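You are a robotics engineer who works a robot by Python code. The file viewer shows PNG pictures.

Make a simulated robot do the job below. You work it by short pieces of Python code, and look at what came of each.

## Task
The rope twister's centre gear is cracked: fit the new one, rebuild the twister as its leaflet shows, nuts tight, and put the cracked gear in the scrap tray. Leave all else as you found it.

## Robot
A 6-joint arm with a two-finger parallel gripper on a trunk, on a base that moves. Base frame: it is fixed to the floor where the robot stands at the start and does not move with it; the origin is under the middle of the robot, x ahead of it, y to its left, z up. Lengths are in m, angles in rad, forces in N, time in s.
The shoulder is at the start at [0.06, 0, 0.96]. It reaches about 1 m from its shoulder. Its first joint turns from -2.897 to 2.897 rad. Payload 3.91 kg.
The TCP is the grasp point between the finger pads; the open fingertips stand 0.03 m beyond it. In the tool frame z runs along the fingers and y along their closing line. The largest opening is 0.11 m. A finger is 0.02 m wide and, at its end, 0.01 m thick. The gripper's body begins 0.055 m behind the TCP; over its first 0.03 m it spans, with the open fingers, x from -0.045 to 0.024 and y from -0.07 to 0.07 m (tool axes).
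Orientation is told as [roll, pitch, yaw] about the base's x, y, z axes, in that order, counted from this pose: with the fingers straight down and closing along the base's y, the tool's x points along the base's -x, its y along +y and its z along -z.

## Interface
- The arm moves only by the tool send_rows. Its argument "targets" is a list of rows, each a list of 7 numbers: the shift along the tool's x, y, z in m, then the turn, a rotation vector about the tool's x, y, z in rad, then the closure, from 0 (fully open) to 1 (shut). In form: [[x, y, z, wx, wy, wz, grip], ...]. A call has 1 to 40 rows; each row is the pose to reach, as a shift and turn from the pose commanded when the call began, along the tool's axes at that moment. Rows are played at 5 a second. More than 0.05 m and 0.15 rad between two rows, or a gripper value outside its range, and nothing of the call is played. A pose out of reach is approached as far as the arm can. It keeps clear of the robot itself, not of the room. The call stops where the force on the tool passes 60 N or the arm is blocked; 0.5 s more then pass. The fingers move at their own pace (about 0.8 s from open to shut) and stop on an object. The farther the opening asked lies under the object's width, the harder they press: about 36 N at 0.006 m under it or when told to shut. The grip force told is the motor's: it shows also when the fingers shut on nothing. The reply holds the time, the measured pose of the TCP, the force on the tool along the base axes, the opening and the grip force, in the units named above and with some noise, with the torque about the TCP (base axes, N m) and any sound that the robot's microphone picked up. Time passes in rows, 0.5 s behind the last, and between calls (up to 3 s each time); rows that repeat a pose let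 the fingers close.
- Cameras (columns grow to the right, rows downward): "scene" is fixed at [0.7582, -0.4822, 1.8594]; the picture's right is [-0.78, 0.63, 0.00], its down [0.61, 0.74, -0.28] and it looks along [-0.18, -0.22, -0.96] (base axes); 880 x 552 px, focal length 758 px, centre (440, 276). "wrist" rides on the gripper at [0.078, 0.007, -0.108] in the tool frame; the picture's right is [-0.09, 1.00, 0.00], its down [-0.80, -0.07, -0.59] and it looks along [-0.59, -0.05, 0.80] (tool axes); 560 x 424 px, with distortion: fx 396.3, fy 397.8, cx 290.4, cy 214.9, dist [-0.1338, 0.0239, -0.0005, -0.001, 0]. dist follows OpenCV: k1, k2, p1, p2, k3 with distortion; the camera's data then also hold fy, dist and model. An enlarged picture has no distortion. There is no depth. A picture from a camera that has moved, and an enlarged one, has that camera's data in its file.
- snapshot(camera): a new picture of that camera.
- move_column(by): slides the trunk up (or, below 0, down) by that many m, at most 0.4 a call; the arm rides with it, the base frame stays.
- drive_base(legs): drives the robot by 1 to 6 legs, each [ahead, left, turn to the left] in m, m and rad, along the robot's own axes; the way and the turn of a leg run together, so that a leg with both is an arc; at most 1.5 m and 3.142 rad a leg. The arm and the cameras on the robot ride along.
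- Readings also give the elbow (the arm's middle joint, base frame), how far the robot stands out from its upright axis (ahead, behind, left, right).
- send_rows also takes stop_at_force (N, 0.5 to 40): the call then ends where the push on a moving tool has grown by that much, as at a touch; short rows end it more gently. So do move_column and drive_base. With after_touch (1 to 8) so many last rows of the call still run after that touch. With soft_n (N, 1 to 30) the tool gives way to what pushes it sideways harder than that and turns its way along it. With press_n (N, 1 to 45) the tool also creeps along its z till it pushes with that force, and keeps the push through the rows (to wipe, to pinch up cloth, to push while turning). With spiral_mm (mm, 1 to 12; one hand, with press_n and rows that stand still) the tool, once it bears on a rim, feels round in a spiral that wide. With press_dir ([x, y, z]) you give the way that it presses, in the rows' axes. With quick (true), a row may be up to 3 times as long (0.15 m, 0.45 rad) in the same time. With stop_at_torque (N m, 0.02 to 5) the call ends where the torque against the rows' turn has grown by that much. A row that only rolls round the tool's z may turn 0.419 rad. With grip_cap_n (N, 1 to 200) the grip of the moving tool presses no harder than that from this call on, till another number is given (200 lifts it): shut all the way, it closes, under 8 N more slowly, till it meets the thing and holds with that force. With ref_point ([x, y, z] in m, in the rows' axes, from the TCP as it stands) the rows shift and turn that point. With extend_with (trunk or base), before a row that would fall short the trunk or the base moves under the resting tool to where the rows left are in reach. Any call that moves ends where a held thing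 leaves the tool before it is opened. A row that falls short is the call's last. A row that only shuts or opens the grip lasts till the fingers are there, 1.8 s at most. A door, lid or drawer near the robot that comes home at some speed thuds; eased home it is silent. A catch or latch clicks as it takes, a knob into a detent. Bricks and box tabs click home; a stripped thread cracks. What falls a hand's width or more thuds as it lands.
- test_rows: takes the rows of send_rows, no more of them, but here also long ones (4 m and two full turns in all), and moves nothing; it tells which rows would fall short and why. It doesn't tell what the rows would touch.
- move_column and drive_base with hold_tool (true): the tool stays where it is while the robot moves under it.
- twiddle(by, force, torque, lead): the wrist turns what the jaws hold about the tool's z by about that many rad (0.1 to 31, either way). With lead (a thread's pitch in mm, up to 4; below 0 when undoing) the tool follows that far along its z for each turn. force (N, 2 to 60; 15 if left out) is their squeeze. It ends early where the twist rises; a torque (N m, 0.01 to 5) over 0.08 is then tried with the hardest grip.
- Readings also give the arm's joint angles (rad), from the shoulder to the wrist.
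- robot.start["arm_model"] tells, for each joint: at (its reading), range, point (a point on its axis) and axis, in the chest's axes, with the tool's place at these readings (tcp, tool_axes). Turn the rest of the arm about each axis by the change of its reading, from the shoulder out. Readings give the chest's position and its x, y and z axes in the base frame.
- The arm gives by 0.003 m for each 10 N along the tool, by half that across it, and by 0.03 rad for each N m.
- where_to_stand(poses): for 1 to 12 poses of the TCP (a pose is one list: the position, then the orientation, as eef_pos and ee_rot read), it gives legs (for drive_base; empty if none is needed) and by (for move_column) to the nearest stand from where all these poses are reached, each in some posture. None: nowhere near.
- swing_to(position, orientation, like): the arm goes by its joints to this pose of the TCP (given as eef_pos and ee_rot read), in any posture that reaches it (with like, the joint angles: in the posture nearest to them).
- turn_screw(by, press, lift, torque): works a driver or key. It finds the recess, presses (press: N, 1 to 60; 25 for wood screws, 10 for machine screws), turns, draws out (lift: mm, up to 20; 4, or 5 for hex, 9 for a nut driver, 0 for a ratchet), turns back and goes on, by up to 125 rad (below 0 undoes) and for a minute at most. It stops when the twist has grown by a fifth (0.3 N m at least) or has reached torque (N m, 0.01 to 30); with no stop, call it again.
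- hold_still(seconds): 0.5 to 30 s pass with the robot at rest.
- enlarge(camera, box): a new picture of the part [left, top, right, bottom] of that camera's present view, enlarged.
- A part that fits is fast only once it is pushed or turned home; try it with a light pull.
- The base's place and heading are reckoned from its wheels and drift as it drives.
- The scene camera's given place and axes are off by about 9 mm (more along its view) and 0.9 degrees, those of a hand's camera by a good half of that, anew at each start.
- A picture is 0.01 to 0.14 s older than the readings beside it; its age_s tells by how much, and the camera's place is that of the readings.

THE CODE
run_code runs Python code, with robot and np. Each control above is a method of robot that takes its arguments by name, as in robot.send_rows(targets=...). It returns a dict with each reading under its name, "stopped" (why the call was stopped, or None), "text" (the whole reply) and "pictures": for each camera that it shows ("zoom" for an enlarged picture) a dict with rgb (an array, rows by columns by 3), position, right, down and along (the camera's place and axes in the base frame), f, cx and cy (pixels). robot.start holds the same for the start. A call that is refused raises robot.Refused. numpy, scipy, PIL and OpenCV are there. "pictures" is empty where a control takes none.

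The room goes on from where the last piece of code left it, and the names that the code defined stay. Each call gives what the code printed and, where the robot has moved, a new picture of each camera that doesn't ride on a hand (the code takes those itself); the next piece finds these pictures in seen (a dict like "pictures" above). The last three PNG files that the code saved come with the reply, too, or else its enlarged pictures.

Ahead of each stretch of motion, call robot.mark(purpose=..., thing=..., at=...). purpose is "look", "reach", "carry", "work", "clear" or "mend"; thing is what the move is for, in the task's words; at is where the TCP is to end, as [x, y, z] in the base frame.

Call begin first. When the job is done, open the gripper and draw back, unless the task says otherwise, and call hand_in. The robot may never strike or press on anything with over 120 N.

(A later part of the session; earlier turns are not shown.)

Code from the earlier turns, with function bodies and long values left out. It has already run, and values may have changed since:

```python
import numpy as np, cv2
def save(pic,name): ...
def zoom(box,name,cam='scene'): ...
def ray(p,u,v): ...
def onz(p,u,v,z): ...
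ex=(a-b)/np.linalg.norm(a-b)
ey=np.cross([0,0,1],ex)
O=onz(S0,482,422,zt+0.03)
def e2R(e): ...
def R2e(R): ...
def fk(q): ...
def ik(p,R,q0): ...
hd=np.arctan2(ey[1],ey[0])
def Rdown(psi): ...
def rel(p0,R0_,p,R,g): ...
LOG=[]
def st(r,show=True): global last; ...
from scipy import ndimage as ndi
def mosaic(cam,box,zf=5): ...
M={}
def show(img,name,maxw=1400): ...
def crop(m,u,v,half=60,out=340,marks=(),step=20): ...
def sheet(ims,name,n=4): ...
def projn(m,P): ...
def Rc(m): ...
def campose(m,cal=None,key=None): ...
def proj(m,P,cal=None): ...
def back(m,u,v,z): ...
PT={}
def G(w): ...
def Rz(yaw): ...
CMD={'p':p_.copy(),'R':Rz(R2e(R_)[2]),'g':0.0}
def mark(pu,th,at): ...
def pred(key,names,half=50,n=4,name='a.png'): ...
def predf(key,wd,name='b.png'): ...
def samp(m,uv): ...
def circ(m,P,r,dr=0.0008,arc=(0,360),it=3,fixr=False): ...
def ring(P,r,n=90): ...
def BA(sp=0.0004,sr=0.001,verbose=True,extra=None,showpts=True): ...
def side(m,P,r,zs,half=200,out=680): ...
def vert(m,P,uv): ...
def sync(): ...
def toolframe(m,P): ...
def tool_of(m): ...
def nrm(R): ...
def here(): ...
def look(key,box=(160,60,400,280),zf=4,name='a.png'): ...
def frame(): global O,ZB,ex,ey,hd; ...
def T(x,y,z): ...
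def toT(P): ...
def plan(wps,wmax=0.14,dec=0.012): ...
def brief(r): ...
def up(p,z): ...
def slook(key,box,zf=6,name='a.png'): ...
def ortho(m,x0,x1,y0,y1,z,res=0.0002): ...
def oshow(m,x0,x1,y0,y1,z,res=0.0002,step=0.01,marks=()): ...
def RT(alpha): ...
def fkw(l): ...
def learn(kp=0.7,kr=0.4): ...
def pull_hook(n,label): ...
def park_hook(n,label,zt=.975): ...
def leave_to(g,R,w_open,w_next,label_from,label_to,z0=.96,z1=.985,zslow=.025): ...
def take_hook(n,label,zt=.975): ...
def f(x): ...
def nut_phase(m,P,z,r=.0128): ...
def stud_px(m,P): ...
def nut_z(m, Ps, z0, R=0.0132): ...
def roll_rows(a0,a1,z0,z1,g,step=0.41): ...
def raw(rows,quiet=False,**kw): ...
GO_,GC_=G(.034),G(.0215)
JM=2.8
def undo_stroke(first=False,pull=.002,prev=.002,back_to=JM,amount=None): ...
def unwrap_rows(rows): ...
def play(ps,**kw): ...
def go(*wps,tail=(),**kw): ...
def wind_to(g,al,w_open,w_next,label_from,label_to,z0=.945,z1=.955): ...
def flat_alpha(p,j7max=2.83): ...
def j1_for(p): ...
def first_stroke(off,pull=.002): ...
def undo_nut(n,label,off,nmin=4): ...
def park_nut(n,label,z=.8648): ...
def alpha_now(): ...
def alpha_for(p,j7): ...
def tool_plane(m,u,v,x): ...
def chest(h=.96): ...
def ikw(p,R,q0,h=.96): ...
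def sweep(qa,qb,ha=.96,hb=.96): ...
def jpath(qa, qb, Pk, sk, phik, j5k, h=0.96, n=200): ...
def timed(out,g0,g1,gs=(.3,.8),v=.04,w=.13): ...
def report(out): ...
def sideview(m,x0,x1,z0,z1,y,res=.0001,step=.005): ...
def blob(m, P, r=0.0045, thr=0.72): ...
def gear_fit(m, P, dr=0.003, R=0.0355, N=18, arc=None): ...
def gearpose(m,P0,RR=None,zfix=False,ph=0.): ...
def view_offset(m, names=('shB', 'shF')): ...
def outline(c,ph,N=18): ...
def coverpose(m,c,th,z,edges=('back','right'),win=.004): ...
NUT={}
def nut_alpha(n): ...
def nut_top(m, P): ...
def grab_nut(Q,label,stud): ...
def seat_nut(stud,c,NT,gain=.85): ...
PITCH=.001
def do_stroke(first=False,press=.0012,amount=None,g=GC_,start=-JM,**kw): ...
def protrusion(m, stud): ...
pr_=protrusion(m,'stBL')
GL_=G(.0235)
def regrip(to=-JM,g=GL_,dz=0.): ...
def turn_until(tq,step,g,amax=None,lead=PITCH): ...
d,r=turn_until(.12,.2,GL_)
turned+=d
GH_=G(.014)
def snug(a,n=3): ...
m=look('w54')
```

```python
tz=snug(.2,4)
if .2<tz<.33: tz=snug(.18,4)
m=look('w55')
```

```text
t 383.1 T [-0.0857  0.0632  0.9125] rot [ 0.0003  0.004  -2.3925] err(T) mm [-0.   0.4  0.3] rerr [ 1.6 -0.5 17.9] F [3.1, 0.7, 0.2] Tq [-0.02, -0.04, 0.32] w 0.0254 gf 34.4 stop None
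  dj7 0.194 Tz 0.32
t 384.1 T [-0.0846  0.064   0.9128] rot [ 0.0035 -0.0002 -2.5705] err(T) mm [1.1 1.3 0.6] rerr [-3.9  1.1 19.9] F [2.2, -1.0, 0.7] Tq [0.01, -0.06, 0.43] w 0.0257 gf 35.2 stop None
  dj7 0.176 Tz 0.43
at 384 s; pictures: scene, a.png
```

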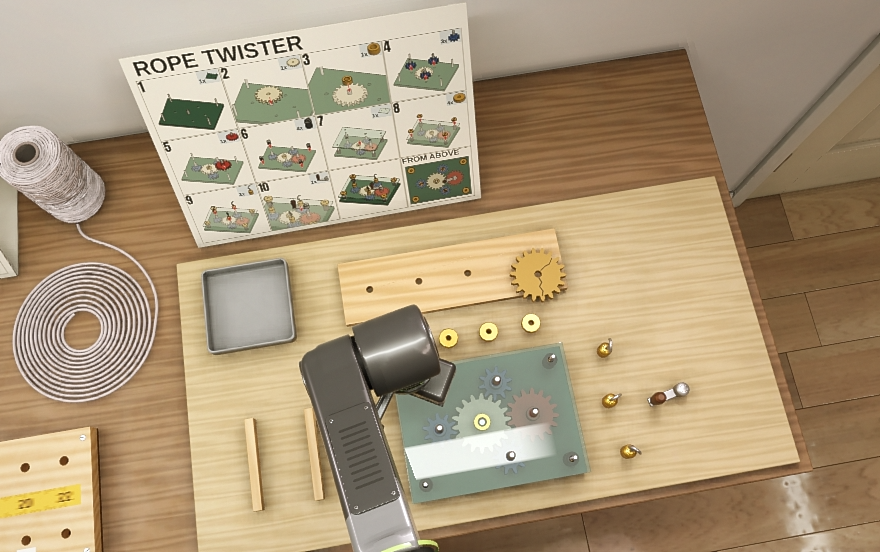

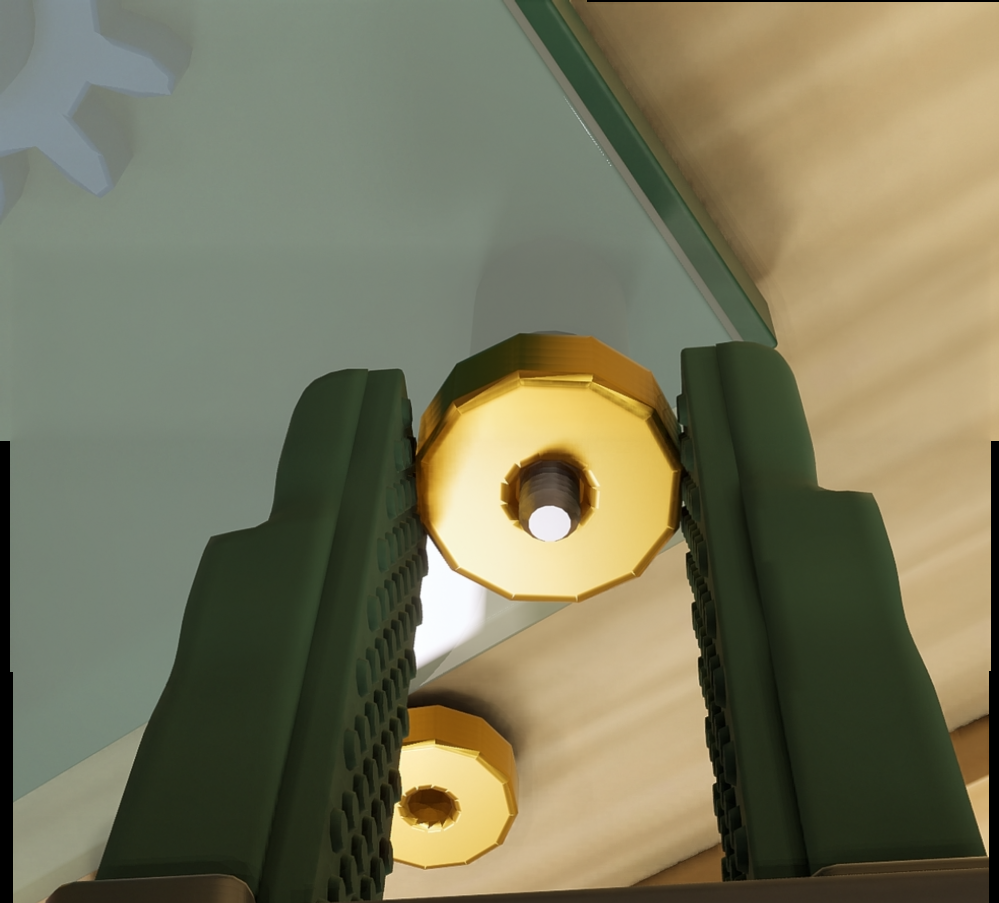

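```python
def fetch_nut(n,label,prev):
    sync() if False else learn(.5,.0)
    g=up(NUT[n][0],.8775); al=nut_alpha(n)
    p0=CMD['p'].copy(); mark('clear',prev,p0)
    play([(p0,CMD['R'],G(.036))]); learn(.5,.6); a0=alpha_now(); p0=CMD['p'].copy()
    mark('reach',label,up(g,.8648)); A=up(p0,.945); B=up(g,.95)
    wps=[dict(p=A,v=.035,r=.012)]+[dict(p=A+(B-A)*s+[0,0,.008],R=RT(a0+(al-a0)*s*.98),g=G(.038)) for s in (.33,.66)]+[dict(p=B,R=RT(a0+(al-a0)*.95),r=.012),dict(p=g+[0,0,.03],R=RT(al),v=.03),dict(p=g,v=.015)]
    go(*wps,quick=True)
    m=look('nut_over',name=None); Q,e=nut_top(m,NUT[n][0]); print('nut',toT(Q),e,toolframe(m,Q)*1e3); assert np.linalg.norm(toolframe(m,Q)[:2])<.0045
    learn(.6,.4); return Q
Q=fetch_nut('stFR','second nut','first nut')
NT,c=grab_nut(Q,'second nut','stFR')
```

```text
t 384.8 T [-0.0842  0.0635  0.9129] rot [ 0.0023  0.0013 -2.5867] err(T) mm [0.9 0.1 0.4] rerr [-2.1  0.4  3.7] F [-0.3, -0.5, -0.6] Tq [0.01, 0.02, 0.02] w 0.0358 gf 0.1 stop None
   >> mean force: [0.94, -1.0, -0.47]
t 388.1 T [0.0332 0.1219 0.8778] rot [-0.0035  0.0016  0.4629] err(T) mm [-0.3 -0.   0.3] rerr [-3.9 -0.1 -0.1] F [0.1, 0.9, 0.5] Tq [-0.01, -0.03, 0.0] w 0.0376 gf 0.1 stop None
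nut [0.0338 0.1219 0.8445] 0.12815872271036524 [ 0.2976  0.6198 33.3256]
t 389.3 T [0.0343 0.1223 0.8649] rot [0.0009 0.0035 0.4645] err(T) mm [0.4 0.4 0.1] rerr [-0.8  3.5  1.5] F [-0.2, -0.3, 0.5] Tq [-0.01, -0.02, 0.02] w 0.0256 gf 24.1 stop None
in hand [-1.213   0.0417 20.4241]
t 392.1 T [ 0.1053 -0.065   0.9319] rot [-0.0005  0.0009  0.6075] err(T) mm [-0.1 -0.9 -1.3] rerr [-0.9  0.5  2.1] F [0.1, 0.1, -1.0] Tq [-0.01, -0.01, 0.0] w 0.0256 gf 24.3 stop None
nut-stud mm [-0.09 -0.88 15.18] -2.812
at 392 s; pictures: scene, a.png
```

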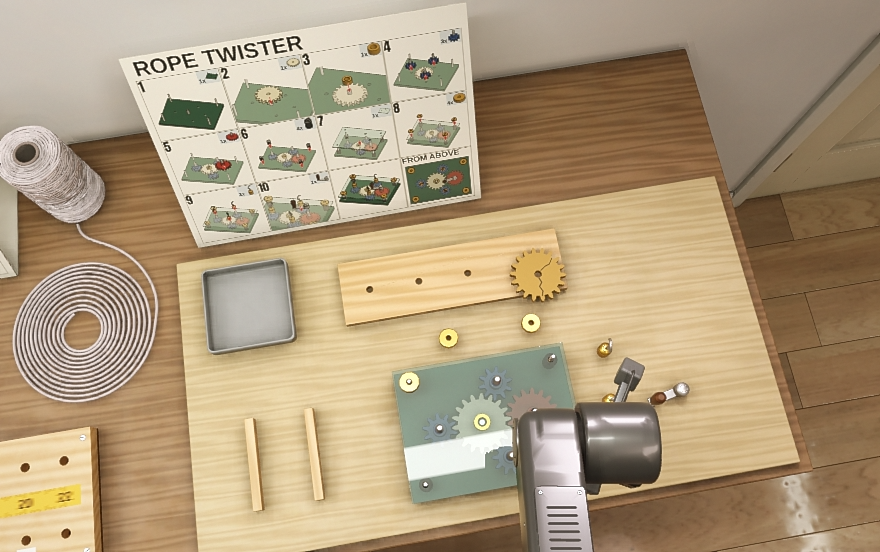

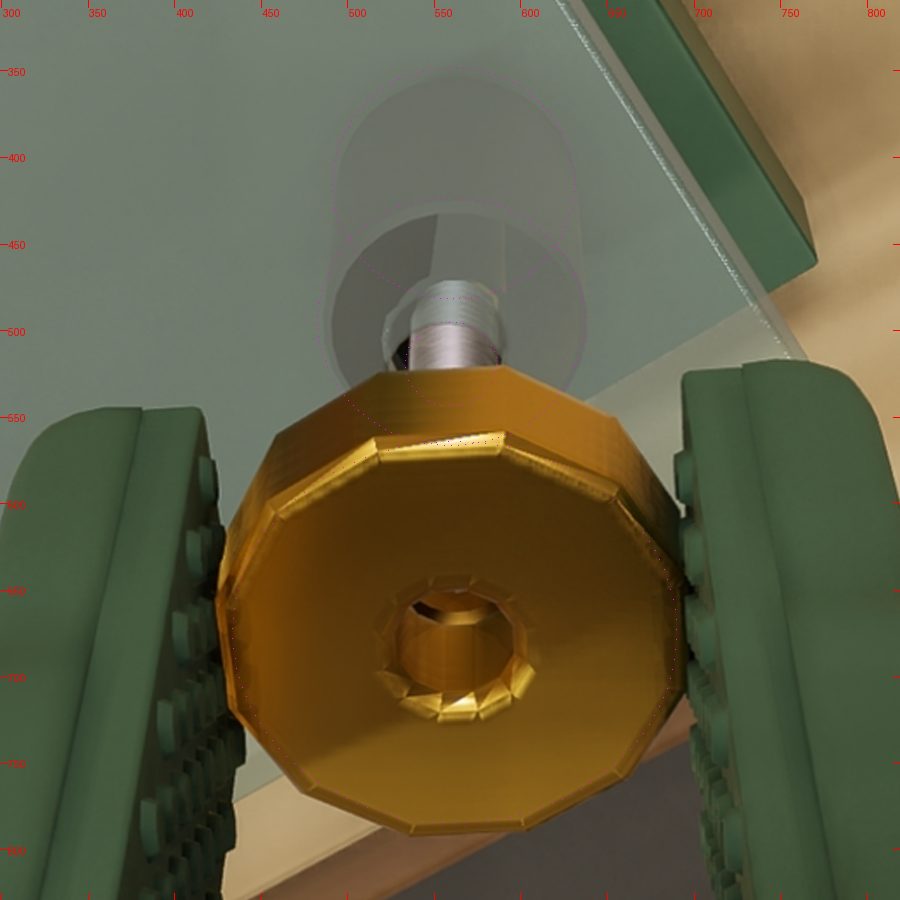

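```python
def first_on(e,press=.0012):
    j=last['joint angles'][6]; a1=JM-j; rows=[[0,0,press,0,0,0,GC_]]+roll_rows(0,a1,press,press+PITCH*a1/6.283,GC_)
    rows2=[]
    for r_ in rows:
        c_,s_=np.cos(r_[5]),np.sin(r_[5]); q=list(r_); q[0]=e[0]-(c_*e[0]-s_*e[1]); q[1]=e[1]-(s_*e[0]+c_*e[1]); rows2.append(q)
    try: raw(rows2)
    except robot.Refused as er: print('refused',er); raw(rows)
    return a1
def stroke_on(e=(0,0),press=.0012,g=GC_):
    j=last['joint angles'][6]; a=-JM-j; a1=JM-j
    rows=[[0,0,0,0,0,0,GO_]]+roll_rows(0,a,0,-press,GO_)+[[0,0,-press,0,0,a,g]]+roll_rows(a,a1,-press,PITCH*(a1-a)/6.283,g)
    for i,r_ in enumerate(rows): s=min(1,i/8); r_[0]=e[0]*s; r_[1]=e[1]*s
    raw(rows); return a1-a
def run_down(stud,label,NT):
    mark('work',label,up(PT[stud],.911))
    t=first_on(NT[:2])
    m=look('nut1',name=None); Qs,r,e=circ(m,PT[stud],.002,dr=.0015); off=toolframe(m,Qs); print('prot',protrusion(m,stud),off*1e3)
    t+=stroke_on(NT[:2]*.8)
    for i in range(2): t+=stroke_on()
    m=look('nut2'); print('turns',t/6.283,'prot',protrusion(m,stud)); return t
seat_nut('stFR',c,NT)
assert here()[0][2]-NT[2]<.8965
turned=run_down('stFR','second nut',NT)
```

```text
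t 393.3 T [ 0.1065 -0.0635  0.9273] rot [-0.0006  0.0011  0.6065] err(T) mm [ 1.1 -0.1 14.5] rerr [-1.1  0.6  1.1] F [1.4, 1.2, 0.7] Tq [0.04, -0.04, -0.01] w 0.0256 gf 24.3 stop stopped in row 4: the force on the tool changed by as much as was asked; the commanded pose now lies on the row's line, as far along as the tool got
   >> stopped in row 4: the force on the tool changed by as much as was asked; the commanded pose now lies on the row's line, as far along as the tool got
nut top z 0.9068790091788776
Traceback (most recent call last):
  File "code88", line 22, in <module>
    assert here()[0][2]-NT[2]<.8965
           ^^^^^^^^^^^^^^^^^^^^^^^^
AssertionError
at 393 s; pictures: scene
```

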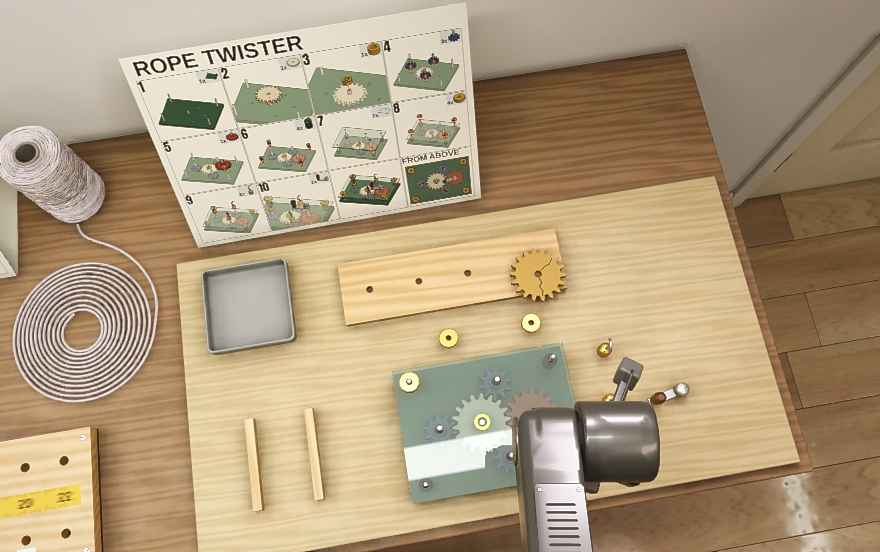

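```python
m=look('w56',box=(160,20,400,280),name=None); c=m['tp']+m['tR']@NT; stud='stFR'
print(((toT(c)-toT(PT[stud]))*1e3).round(2))
Qs,r,e=circ(m,up(PT[stud],.872),.0087,dr=.001,arc=(np.degrees(R2e(m['tR'])[2])+180-80,np.degrees(R2e(m['tR'])[2])+180+80)); print(toT(Qs),r,e)
u,v=proj(m,up(PT[stud],.89)); mk=np.vstack([proj(m,ring(up(PT[stud],.872),.009,120)),proj(m,ring(up(PT[stud],.848),.009,120)),proj(m,ring(up(PT[stud],.878),.003,40)),proj(m,ring(c,.0124,120))])
show(crop(m,u,v,260,900,marks=mk,step=50),'a.png')
```

```text
[ 1.16  0.65 10.61]
[ 0.1055 -0.066   0.872 ] 0.008623710652294232 0.040436433720351855
at 393 s; pictures: a.png
```

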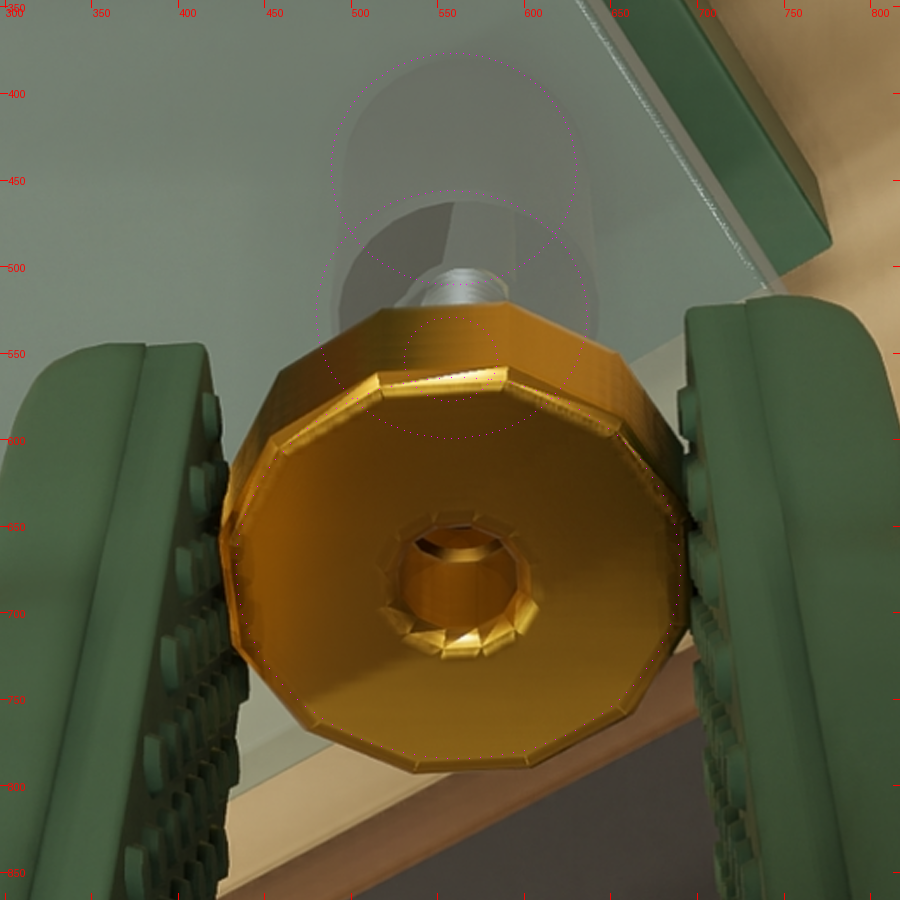

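```python
p0=CMD['p']-ex*.0005-ey*.0012; dz=here()[0][2]-CMD['p'][2]
r=go(dict(p=p0,v=.002),dict(p=up(p0,.8965+NT[2]),v=.004),dict(p=up(p0,.891+NT[2]),v=.002),stop_at_force=6)
print('nut top z',here()[0][2]-NT[2])
assert here()[0][2]-NT[2]<.8965
turned=run_down('stFR','second nut',NT)
```

```text
t 395.0 T [ 0.1053 -0.0645  0.914 ] rot [-0.0008  0.0019  0.6076] err(T) mm [0.4 0.6 2.6] rerr [-1.7  1.1  2.2] F [-0.7, -0.6, -0.7] Tq [-0.04, -0.02, 0.0] w 0.0256 gf 23.9 stop stopped in row 6: the force on the tool changed by as much as was asked; the commanded pose now lies on the row's line, as far along as the tool got
   >> stopped in row 6: the force on the tool changed by as much as was asked; the commanded pose now lies on the row's line, as far along as the tool got
nut top z 0.8935855000543352
t 398.8 T [ 0.1053 -0.0641  0.9141] rot [0.0026 0.0023 1.2777] err(T) mm [1.1 0.7 2.1] rerr [-1.4  3.1  1.1] F [-0.5, 0.5, -0.3] Tq [-0.07, 0.05, 0.06] w 0.0256 gf 23.6 stop None
prot (np.float64(2.6979599885860184), np.float64(0.002), 0.01, 0.15) [-1.3405  0.0076 17.8271]
t 406.6 T [ 0.1053 -0.0656  0.9141] rot [0.0034 0.0023 1.2762] err(T) mm [0.9 0.1 3. ] rerr [-1.3  3.9 -3.4] F [-0.1, -0.3, 3.9] Tq [0.06, -0.05, 0.02] w 0.0257 gf 24.6 stop None
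t 414.9 T [ 0.1051 -0.0643  0.9124] rot [0.0011 0.0086 1.2816] err(T) mm [0.7 1.4 2.3] rerr [-7.9  3.4 -3. ] F [-2.5, -4.6, -0.2] Tq [-0.05, 0.03, 0.02] w 0.0256 gf 22.5 stop None
t 423.4 T [ 0.1051 -0.0654  0.9109] rot [-0.0014 -0.0028  1.2795] err(T) mm [0.7 0.4 1.6] rerr [ 2.3 -2.2 -1.1] F [-3.9, -1.5, 0.9] Tq [-0.03, -0.03, 0.0] w 0.0256 gf 24.0 stop None
turns 3.5670857870444053 prot (np.float64(4.361829458598421), np.float64(0.002), 0.01, 0.15)
at 423 s; pictures: scene, a.png
```

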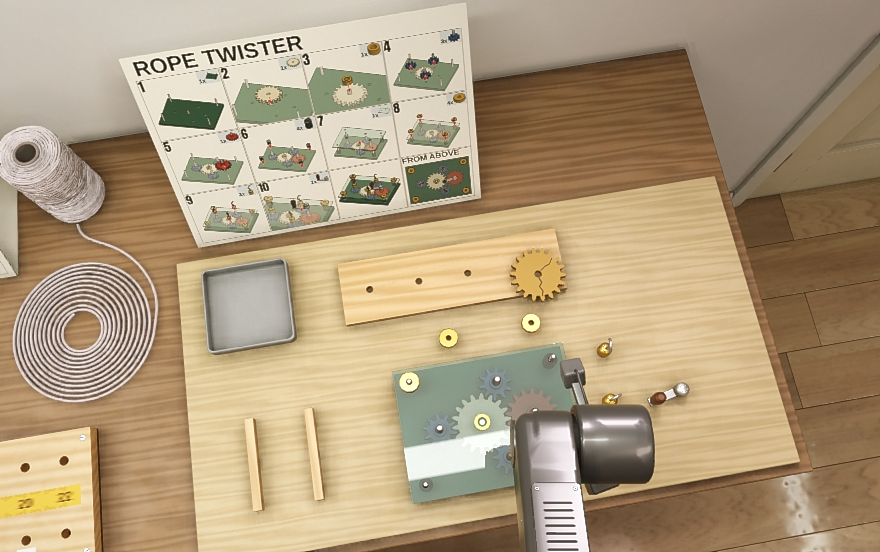

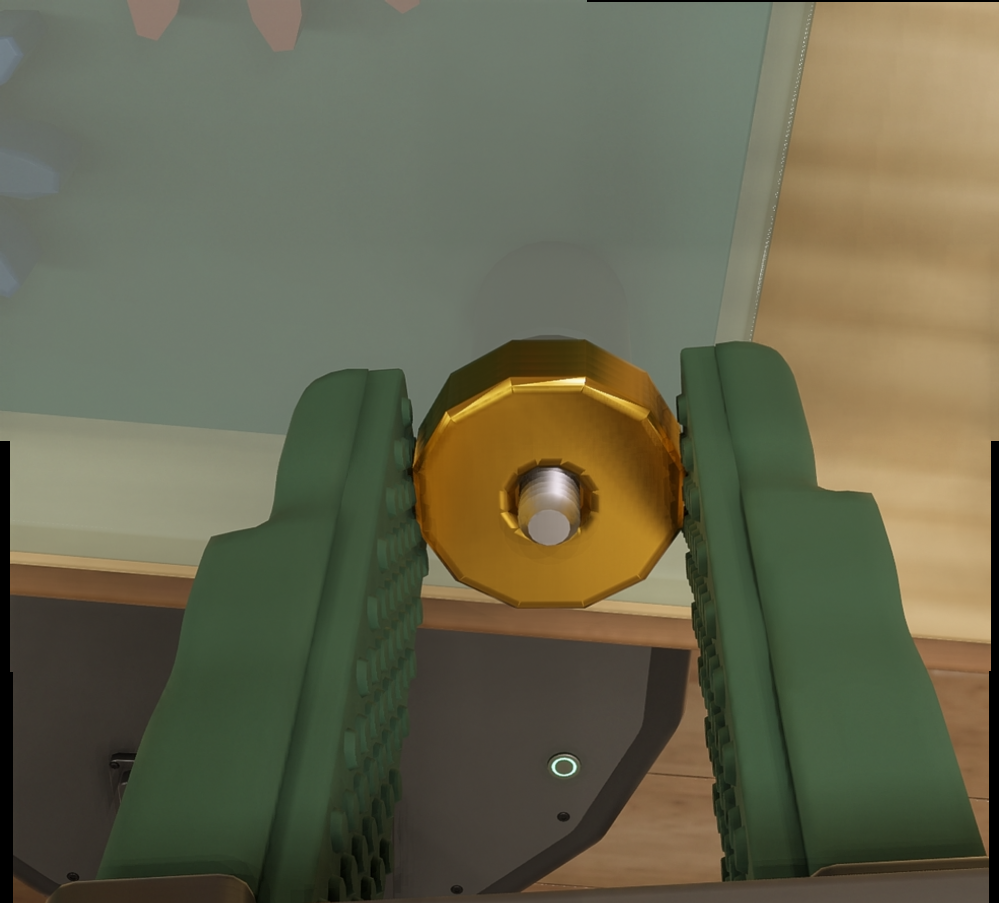

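```python
def finish_nut():
    regrip(to=-1.7,g=GH_,dz=-.0005)
    j=last['joint angles'][6]; angs=list(np.cumsum([.15,.35,.4,.4,.4,.35,.25,.18]))
    while angs[-1]+.11<JM+.04-j: angs.append(angs[-1]+.11)
    raw([[0,0,PITCH*min(a,3)/6.283,0,0,a,GH_] for a in angs],stop_at_torque=.30); print('turned',last['joint angles'][6]-j,'j7',last['joint angles'][6])
    assert last['stopped'] and 'torque' in last['stopped']
    tz=snug(.06,2)
    for i in range(2):
        if tz>=.37: break
        tz=snug(float(np.clip((.42-tz)/.6,.05,.3)),3)
    return tz
print(finish_nut())
m=look('w57'); print(protrusion(m,'stFR'))
```

```text
t 427.9 T [ 0.1051 -0.0656  0.911 ] rot [ 0.0029 -0.0006 -0.4955] err(T) mm [0.8 0.1 1.2] rerr [ 2.2 -1.9  7.1] F [0.2, 0.2, 1.2] Tq [-0.02, -0.02, 0.03] w 0.0256 gf 35.8 stop None
t 432.3 T [ 0.1055 -0.0656  0.91  ] rot [-0.0019 -0.0016  2.4847] err(T) mm [1.1 0.1 0.7] rerr [   2.3   -1.3 1164.1] F [1.6, 1.2, -1.1] Tq [-0.11, 0.09, -0.21] w 0.0253 gf 35.8 stop stopped in row 16: the torque grew by the amount asked; the commanded pose is now the measured one
   >> stopped in row 16: the torque grew by the amount asked; the commanded pose is now the measured one
turned 3.3040000000000003 j7 1.595
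t 432.9 T [ 0.1055 -0.066   0.91  ] rot [-0.0038 -0.0018  2.4497] err(T) mm [-0.  -0.4 -0. ] rerr [ 1.6 -1.3 25. ] F [1.0, -0.4, -0.2] Tq [-0.02, 0.04, 0.38] w 0.0256 gf 35.8 stop None
  dj7 0.035 Tz 0.38
0.38
(np.float64(5.028933242104738), np.float64(0.002), 0.01, 0.14)
at 433 s; pictures: scene, a.png
```

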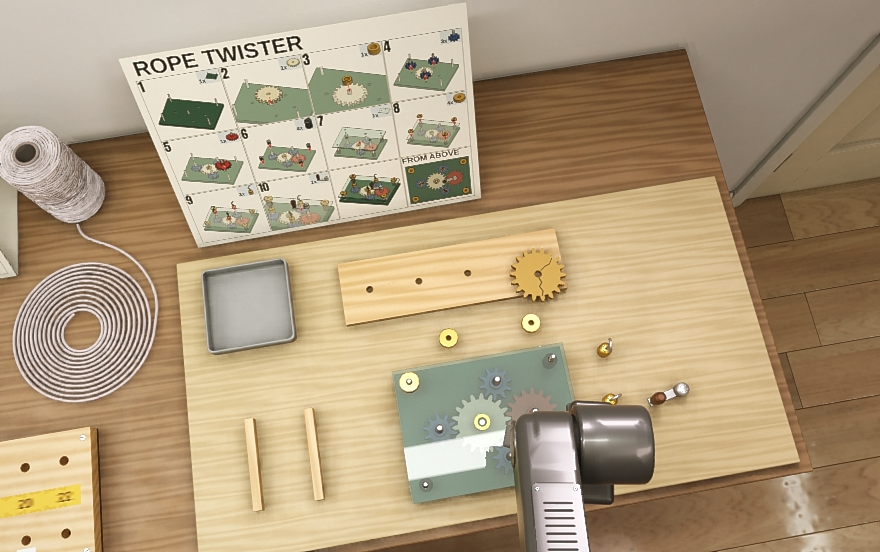

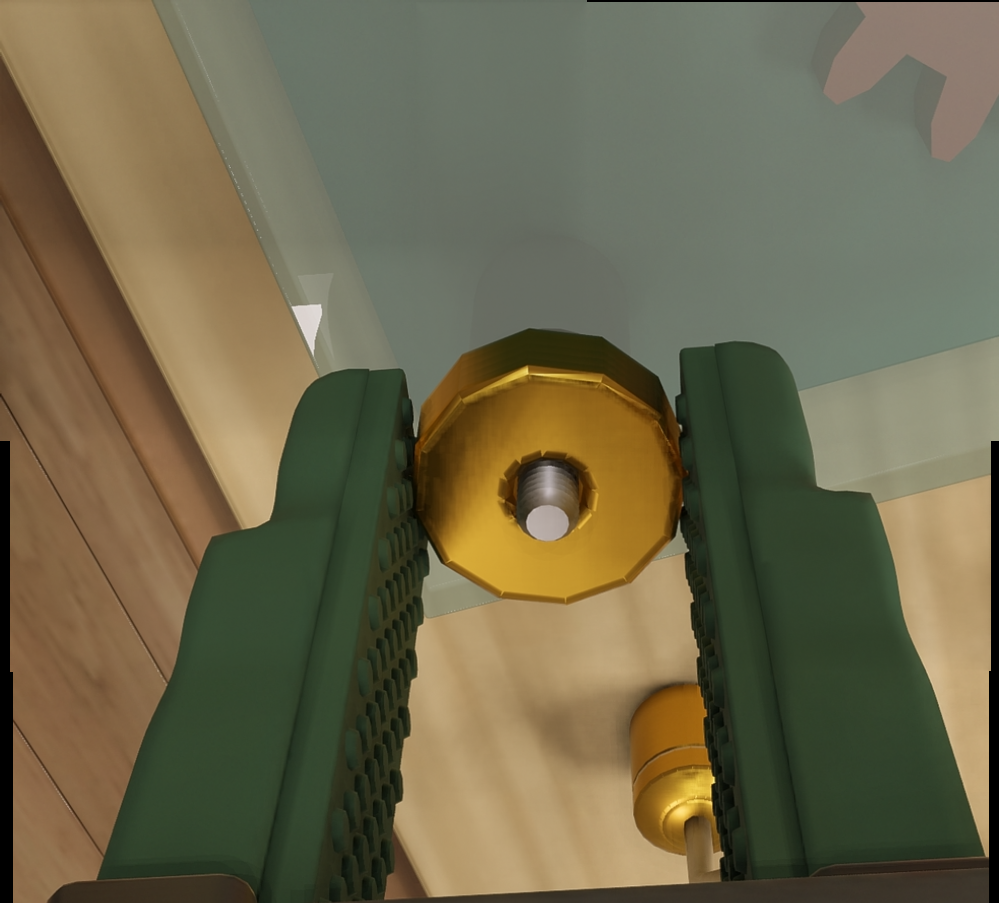

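```python
Q=fetch_nut('stFL','third nut','second nut')
NT,c=grab_nut(Q,'third nut','stFL')
def spacer_at(m,stud):
    y=np.degrees(R2e(m['tR'])[2])+180
    Qs,r,e=circ(m,up(PT[stud],.872),.0087,dr=.0012,arc=(y-85,y+85)); Qs,r,e=circ(m,Qs,.00865,dr=.0004,arc=(y-85,y+85),fixr=True); return Qs,e
for k,s_ in (('hover_stBL','stBL'),('hover_stFR','stFR'),('hover_stFL','stFL')):
    Qs,e=spacer_at(M[k],s_); print(k,((toT(Qs)-toT(PT[s_]))*1e3).round(2),e)
for s_ in ('stBL','stFR','stFL','stBR'): print(s_,((toT(circ(M['s7'],up(PT[s_],.872),.0087,dr=.0008)[0])-toT(PT[s_]))*1e3).round(2))
```

```text
t 433.8 T [ 0.1062 -0.0655  0.9105] rot [-0.0019  0.0001  2.4327] err(T) mm [0.7 0.3 0.5] rerr [-1.1 -1.5  7.9] F [-0.1, -0.3, -0.5] Tq [0.0, -0.01, 0.0] w 0.0365 gf 0.1 stop None
   >> mean force: [0.25, -0.03, -0.49]
t 437.6 T [-0.0238  0.1237  0.8764] rot [ 0.0048 -0.0028  0.6964] err(T) mm [-1.2  1.3 -1.1] rerr [5.4 0.9 3.3] F [0.2, -0.7, 0.2] Tq [0.0, 0.01, 0.03] w 0.0376 gf 0.0 stop None
nut [-0.0225  0.1228  0.8445] 0.12929911768682104 [-0.1638  1.4131 31.9462]
t 438.8 T [-0.0232  0.1235  0.864 ] rot [-0.001   0.0021  0.6955] err(T) mm [-0.7  0.7 -0.8] rerr [-2.1  1.   1.1] F [-0.8, -0.1, -0.5] Tq [0.0, -0.01, -0.02] w 0.0259 gf 24.3 stop None
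in hand [-0.2854  0.0074 19.5383]
t 441.6 T [-0.086  -0.0678  0.9314] rot [0.0009 0.0036 1.0284] err(T) mm [-1.  -3.  -0.9] rerr [-2.6  2.7  4.9] F [0.0, 0.4, -0.6] Tq [0.03, -0.02, 0.03] w 0.0259 gf 24.8 stop None
nut-stud mm [-0.93 -2.94 15.72] -2.81
hover_stBL [ -0.34   0.03 -24.29] 0.06727935620129225
hover_stFR [  0.05  -0.73 -24.27] 0.05669017098512273
hover_stFL [  0.12  -1.26 -24.18] 0.06599992304586716
stBL [ -0.01   0.27 -24.29]
stFR [  0.38   0.35 -24.27]
stFL [  0.14   0.31 -24.18]
stBR [  0.16   0.4  -24.25]
at 442 s; pictures: scene, a.png
```

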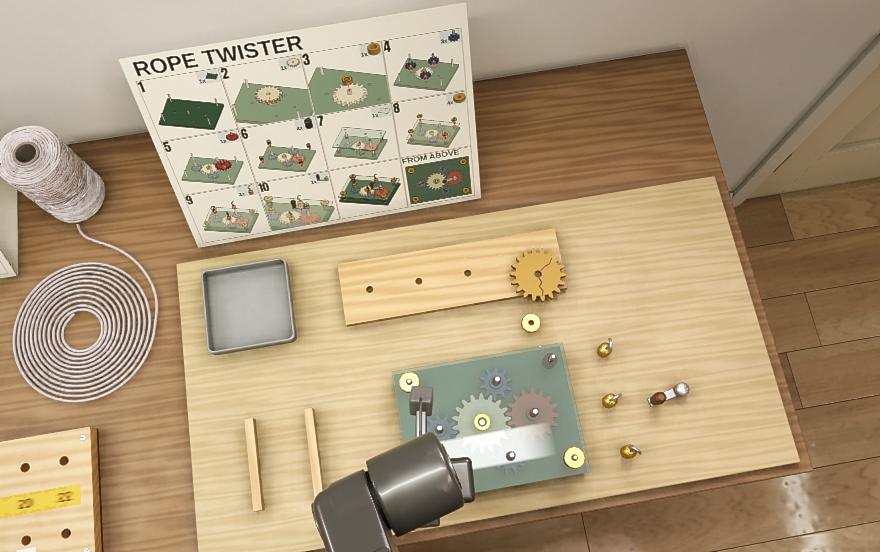

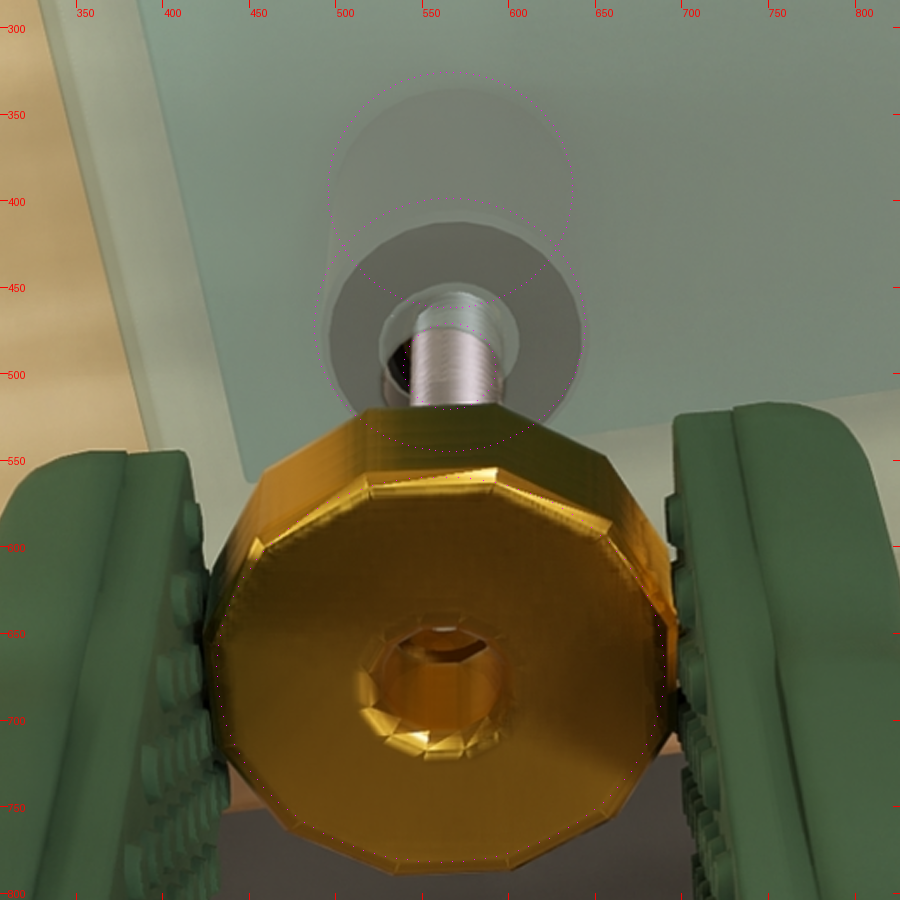

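```python
def seat_nut2(stud,c,NT,gain=.75):
    m=M['hover_'+stud]; Qs,e=spacer_at(m,stud); d=(Qs-c)*[gain,gain,0]; print('shift',(toT(d+O)*1e3).round(2)); p0=CMD['p']+d; dz=here()[0][2]-CMD['p'][2]
    go(dict(p=p0-[0,0,.002],v=.003),dict(p=up(p0,.8965+NT[2]-dz),v=.005),dict(p=up(p0,.891+NT[2]-dz),v=.002),stop_at_force=7)
    z=here()[0][2]-NT[2]; print('nut top z',z); return z<.8965
assert seat_nut2('stFL',c,NT)
turned=run_down('stFL','third nut',NT)
print(finish_nut())
m=look('w58'); print(protrusion(m,'stFL'))
```

```text
shift [0.79 1.26 0.  ]
t 443.3 T [-0.0846 -0.0652  0.9133] rot [0.0022 0.0025 1.0269] err(T) mm [-0.4 -1.6  1.9] rerr [-1.   3.2  3.4] F [1.2, 1.2, 3.9] Tq [0.08, 0.02, 0.01] w 0.0259 gf 24.4 stop None
nut top z 0.8937912884736976
t 446.9 T [-0.0846 -0.065   0.9128] rot [0.0043 0.0035 1.6971] err(T) mm [-0.2 -1.4  3.4] rerr [-4.   3.8  2.4] F [-1.1, 1.1, 10.6] Tq [0.07, -0.02, 0.05] w 0.0259 gf 24.9 stop None
prot (np.float64(2.8721669151595686), np.float64(0.002), 0.01, 0.13) [-0.3309  0.0714 16.6213]
t 455.9 T [-0.0851 -0.0651  0.9087] rot [-0.0001 -0.0006  1.6957] err(T) mm [-0.8 -1.3  0.3] rerr [ 0.6  0.  -0. ] F [-1.0, -0.1, 3.7] Tq [0.0, 0.03, 0.06] w 0.0258 gf 21.1 stop None
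t 464.3 T [-0.0851 -0.0646  0.9087] rot [0.0005 0.0012 1.6965] err(T) mm [-0.8 -0.8  1.1] rerr [-1.2  0.4 -0.2] F [-1.4, -0.6, 2.7] Tq [-0.02, 0.01, 0.02] w 0.0255 gf 24.1 stop None
t 472.1 T [-0.0846 -0.0656  0.908 ] rot [ 0.0016 -0.0012  1.6925] err(T) mm [-0.3 -1.8  1.3] rerr [ 1.   1.8 -4.2] F [-0.5, 0.5, 4.2] Tq [0.04, -0.02, 0.03] w 0.0255 gf 21.7 stop None
turns 3.5670857870444053 prot (np.float64(4.111881724374045), np.float64(0.002), 0.01, 0.13)
t 476.2 T [-0.0853 -0.0654  0.9086] rot [ 0.0002 -0.0024 -0.077 ] err(T) mm [-1.  -1.6  1.4] rerr [ 0.  -2.4  4.5] F [0.5, 2.2, 3.2] Tq [0.07, -0.02, 0.03] w 0.0257 gf 36.2 stop None
t 481.4 T [-0.0843 -0.065   0.9086] rot [ 0.0011 -0.0017  2.8086] err(T) mm [ 0.  -1.2  1.9] rerr [   0.6    2.1 1066.9] F [-1.8, 0.2, 1.1] Tq [-0.01, 0.13, -0.09] w 0.0259 gf 36.2 stop stopped in row 18: the torque grew by the amount asked; the commanded pose is now the measured one
   >> stopped in row 18: the torque grew by the amount asked; the commanded pose is now the measured one
turned 3.4 j7 1.688
t 482.2 T [-0.0842 -0.0653  0.9079] rot [-0.0004 -0.0019  2.7587] err(T) mm [ 0.1 -0.3 -0.7] rerr [ 1.7 -0.4 10. ] F [-1.6, 0.1, 2.5] Tq [-0.18, 0.01, 0.24] w 0.0259 gf 35.7 stop None
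  dj7 0.05 Tz 0.24
t 483.1 T [-0.0841 -0.0653  0.9079] rot [ 0.0001 -0.002   2.4597] err(T) mm [ 0.1 -0.3 -0.7] rerr [ 1.7 -0.4 11. ] F [0.4, 2.5, 12.0] Tq [0.09, 0.01, 0.22] w 0.0259 gf 35.9 stop None
  dj7 0.299 Tz 0.22
t 484.1 T [-0.0849 -0.0646  0.9083] rot [ 0.0013 -0.0014  2.1608] err(T) mm [-0.7  0.4 -0.3] rerr [ 0.9 -0.2 12.1] F [-0.6, -0.4, 0.4] Tq [-0.05, 0.04, 0.2] w 0.0255 gf 36.0 stop None
  dj7 0.3 Tz 0.2
0.2
(np.float64(5.469515074674303), np.float64(0.002), 0.01, 0.12)
at 484 s; pictures: scene, a.png
```

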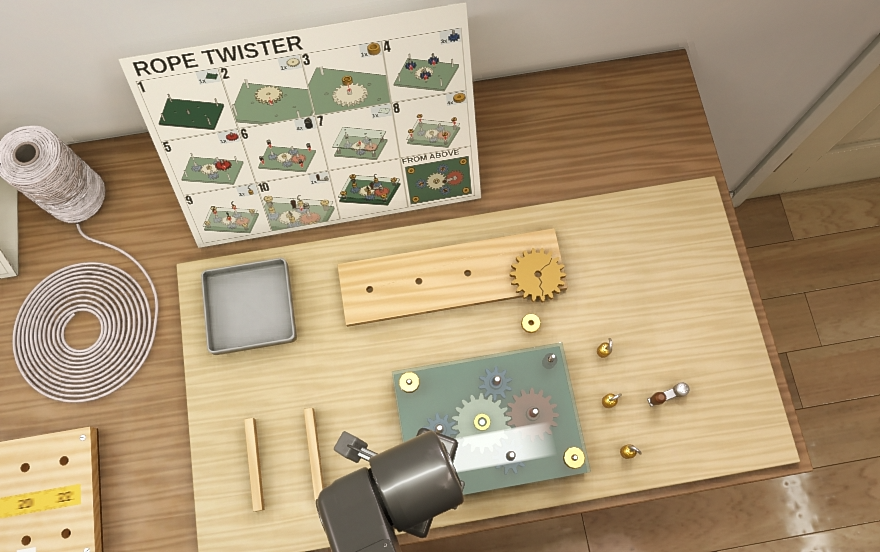

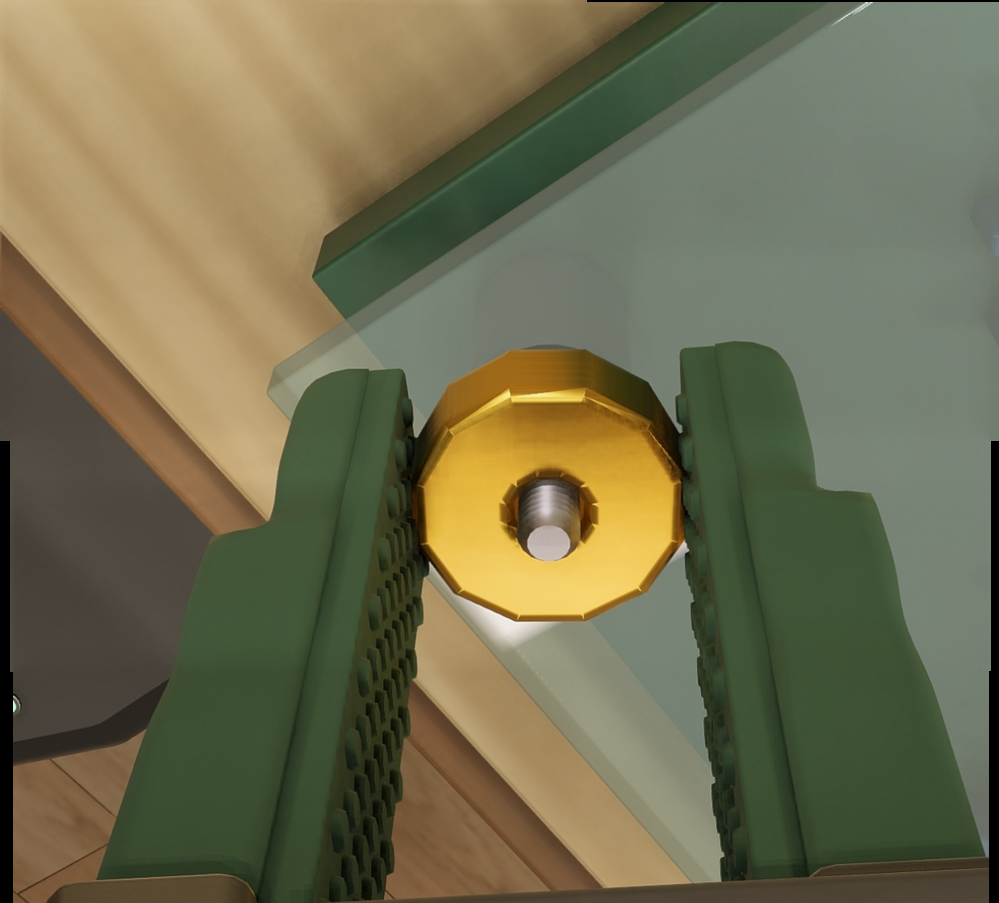

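```python
print([l['text'].split('\n')[-1] for l in LOG[-5:]])
def hand_phase(m,stud):
    Qs,r,e=circ(m,PT[stud],.002,dr=.0015); P=up(Qs,.8897); y=R2e(m['tR'])[2]
    a=y+np.radians(np.arange(-60,60,.5)); D=np.stack([np.cos(a),np.sin(a),0*a],1); rr=.0131+np.linspace(-.0012,.0012,81)
    I=samp(m,proj(m,P+D[:,None]*rr[None,:,None])); g=-ndi.gaussian_filter1d(I[...,0]-I[...,2],1.2,axis=1,order=1); re=rr[g.argmax(1)]
    re=re-np.polyval(np.polyfit(a-y,re,2),a-y); c=(np.clip(re,-.0004,.0004)*np.exp(1j*12*(a-y))).mean(); ph=np.degrees(np.angle(c))/12%30
    return round(ph,1),round((ph+np.degrees(y-hd)+90)%30,1),round(abs(c)*1e3,3)
for k,s_ in (('w53','stBL'),('w54','stBL'),('w55','stBL'),('w57','stFR'),('nut2','stFL'),('w58','stFL')): print(k,hand_phase(M[k],s_))
mark('mend','third nut',up(PT['stFL'],.9115))
a=-np.radians(60)-.012
raw([[0,0,0,0,0,0,GO_]]+roll_rows(0,a,0,-.0033,GO_)+[[0,0,-.0033,0,0,a,GH_]])
m=look('w59',name='b.png'); print(hand_phase(m,'stFL'))
snug(.12,3)
m=look('w60'); print(hand_phase(m,'stFL'))
```

```text
['chest axes: [[-0.4056, -0.9141, -0.0006], [0.9141, -0.4056, -0.0001], [-0.0001, -0.0006, 1.0]]', 'stopped in row 18: the torque grew by the amount asked; the commanded pose is now the measured one', 'chest axes: [[-0.4056, -0.9141, -0.0008], [0.9141, -0.4056, 0.0], [-0.0003, -0.0008, 1.0]]', 'chest axes: [[-0.4056, -0.9141, -0.0008], [0.9141, -0.4056, 0.0], [-0.0004, -0.0008, 1.0]]', 'chest axes: [[-0.4055, -0.9141, -0.0011], [0.9141, -0.4055, -0.0001], [-0.0003, -0.001, 1.0]]']
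w53 (np.float64(1.6), np.float64(28.3), np.float64(0.089))
w54 (np.float64(2.2), np.float64(22.7), np.float64(0.084))
w55 (np.float64(8.2), np.float64(7.4), np.float64(0.086))
w57 (np.float64(5.2), np.float64(22.0), np.float64(0.09))
nut2 (np.float64(13.0), np.float64(16.4), np.float64(0.077))
w58 (np.float64(11.3), np.float64(11.6), np.float64(0.092))
t 486.7 T [-0.0849 -0.0649  0.911 ] rot [ 0.0002  0.     -3.0677] err(T) mm [-0.6  0.1 -1. ] rerr [ 0.3 -2.   7.6] F [-2.9, 1.5, -1.1] Tq [0.28, 0.0, 0.02] w 0.026 gf 36.2 stop None
(np.float64(12.2), np.float64(12.8), np.float64(0.105))
t 487.8 T [-0.0849 -0.0656  0.9107] rot [-0.0011  0.0042  3.0985] err(T) mm [-0.7 -0.6 -1.2] rerr [ 1.5 -6.2 10.6] F [2.9, -0.3, 0.3] Tq [0.08, -0.02, 0.2] w 0.0258 gf 35.7 stop None
  dj7 0.112 Tz 0.2
(np.float64(14.3), np.float64(8.3), np.float64(0.061))
at 488 s; pictures: scene, b.png, a.png
```

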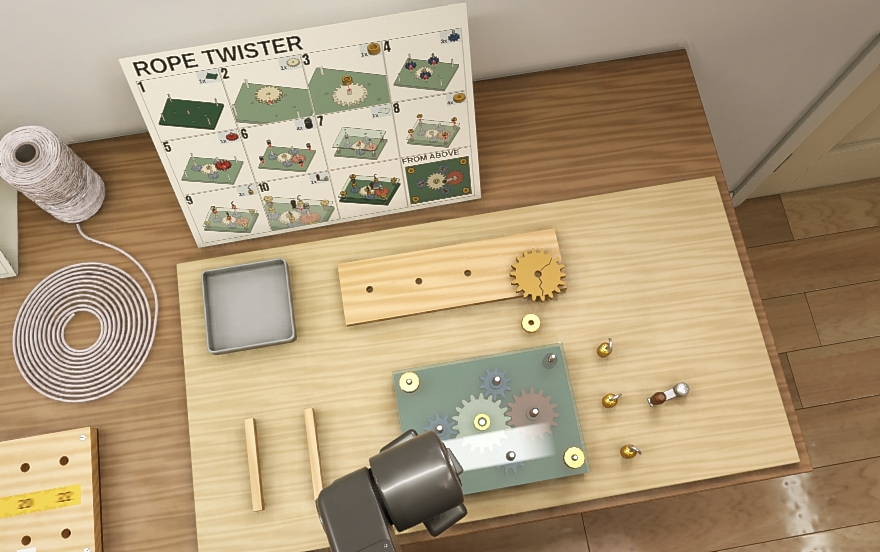

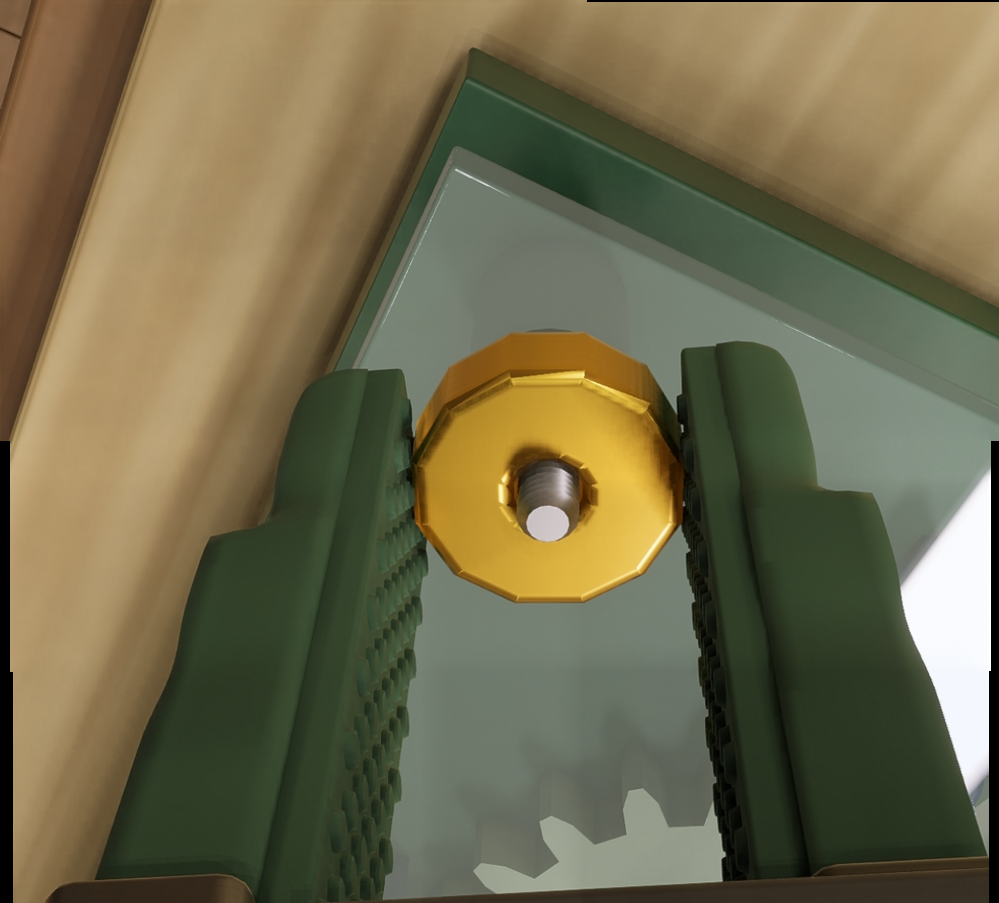

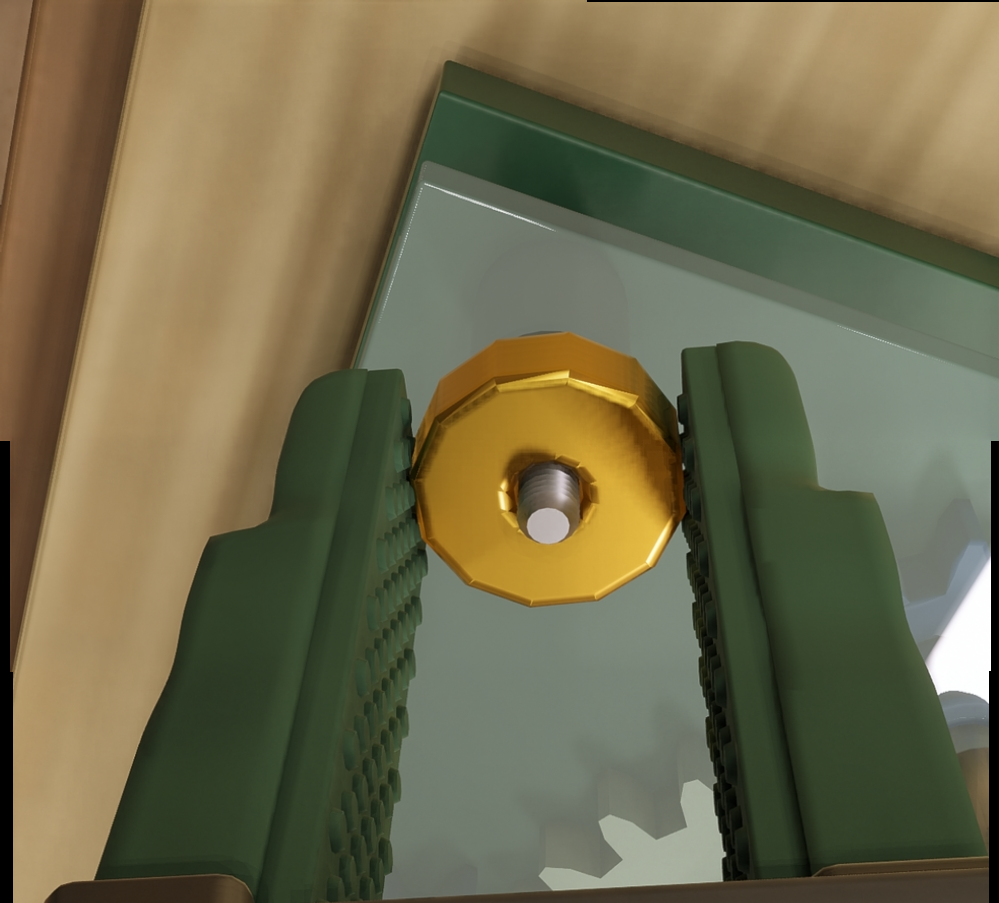

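```python
mark('work','third nut',up(PT['stFL'],.911))
j=last['joint angles'][6]
raw([[0,0,0,0,0,.05*i,1.0] for i in range(1,12)],stop_at_torque=.17); print(last['joint angles'][6]-j)
m=look('w61')
def corners(m,stud):
    Qs,r,e=circ(m,PT[stud],.002,dr=.0015); t=toT(Qs); return oshow(m,t[0]-.016,t[0]+.016,t[1]-.016,t[1]+.016,.8897,res=.0001,step=.005,marks=[(t[0]+.0135*np.cos(a),t[1]+.0135*np.sin(a)) for a in np.radians(np.arange(0,360,30))])
show(np.hstack([corners(M[k],'stFL') for k in ('w58','w59','w60','w61')]),'b.png')
```

```text
t 489.4 T [-0.0847 -0.0655  0.9113] rot [ 0.0002 -0.0019  2.8446] err(T) mm [-0.4 -0.4 -0.6] rerr [  1.5  -0.1 306.8] F [0.0, -0.2, 0.0] Tq [0.01, 0.02, -0.27] w 0.0255 gf 36.1 stop stopped in row 7: the torque grew by the amount asked; the commanded pose is now the measured one
   >> stopped in row 7: the torque grew by the amount asked; the commanded pose is now the measured one
0.26
at 489 s; pictures: scene, a.png, b.png
```

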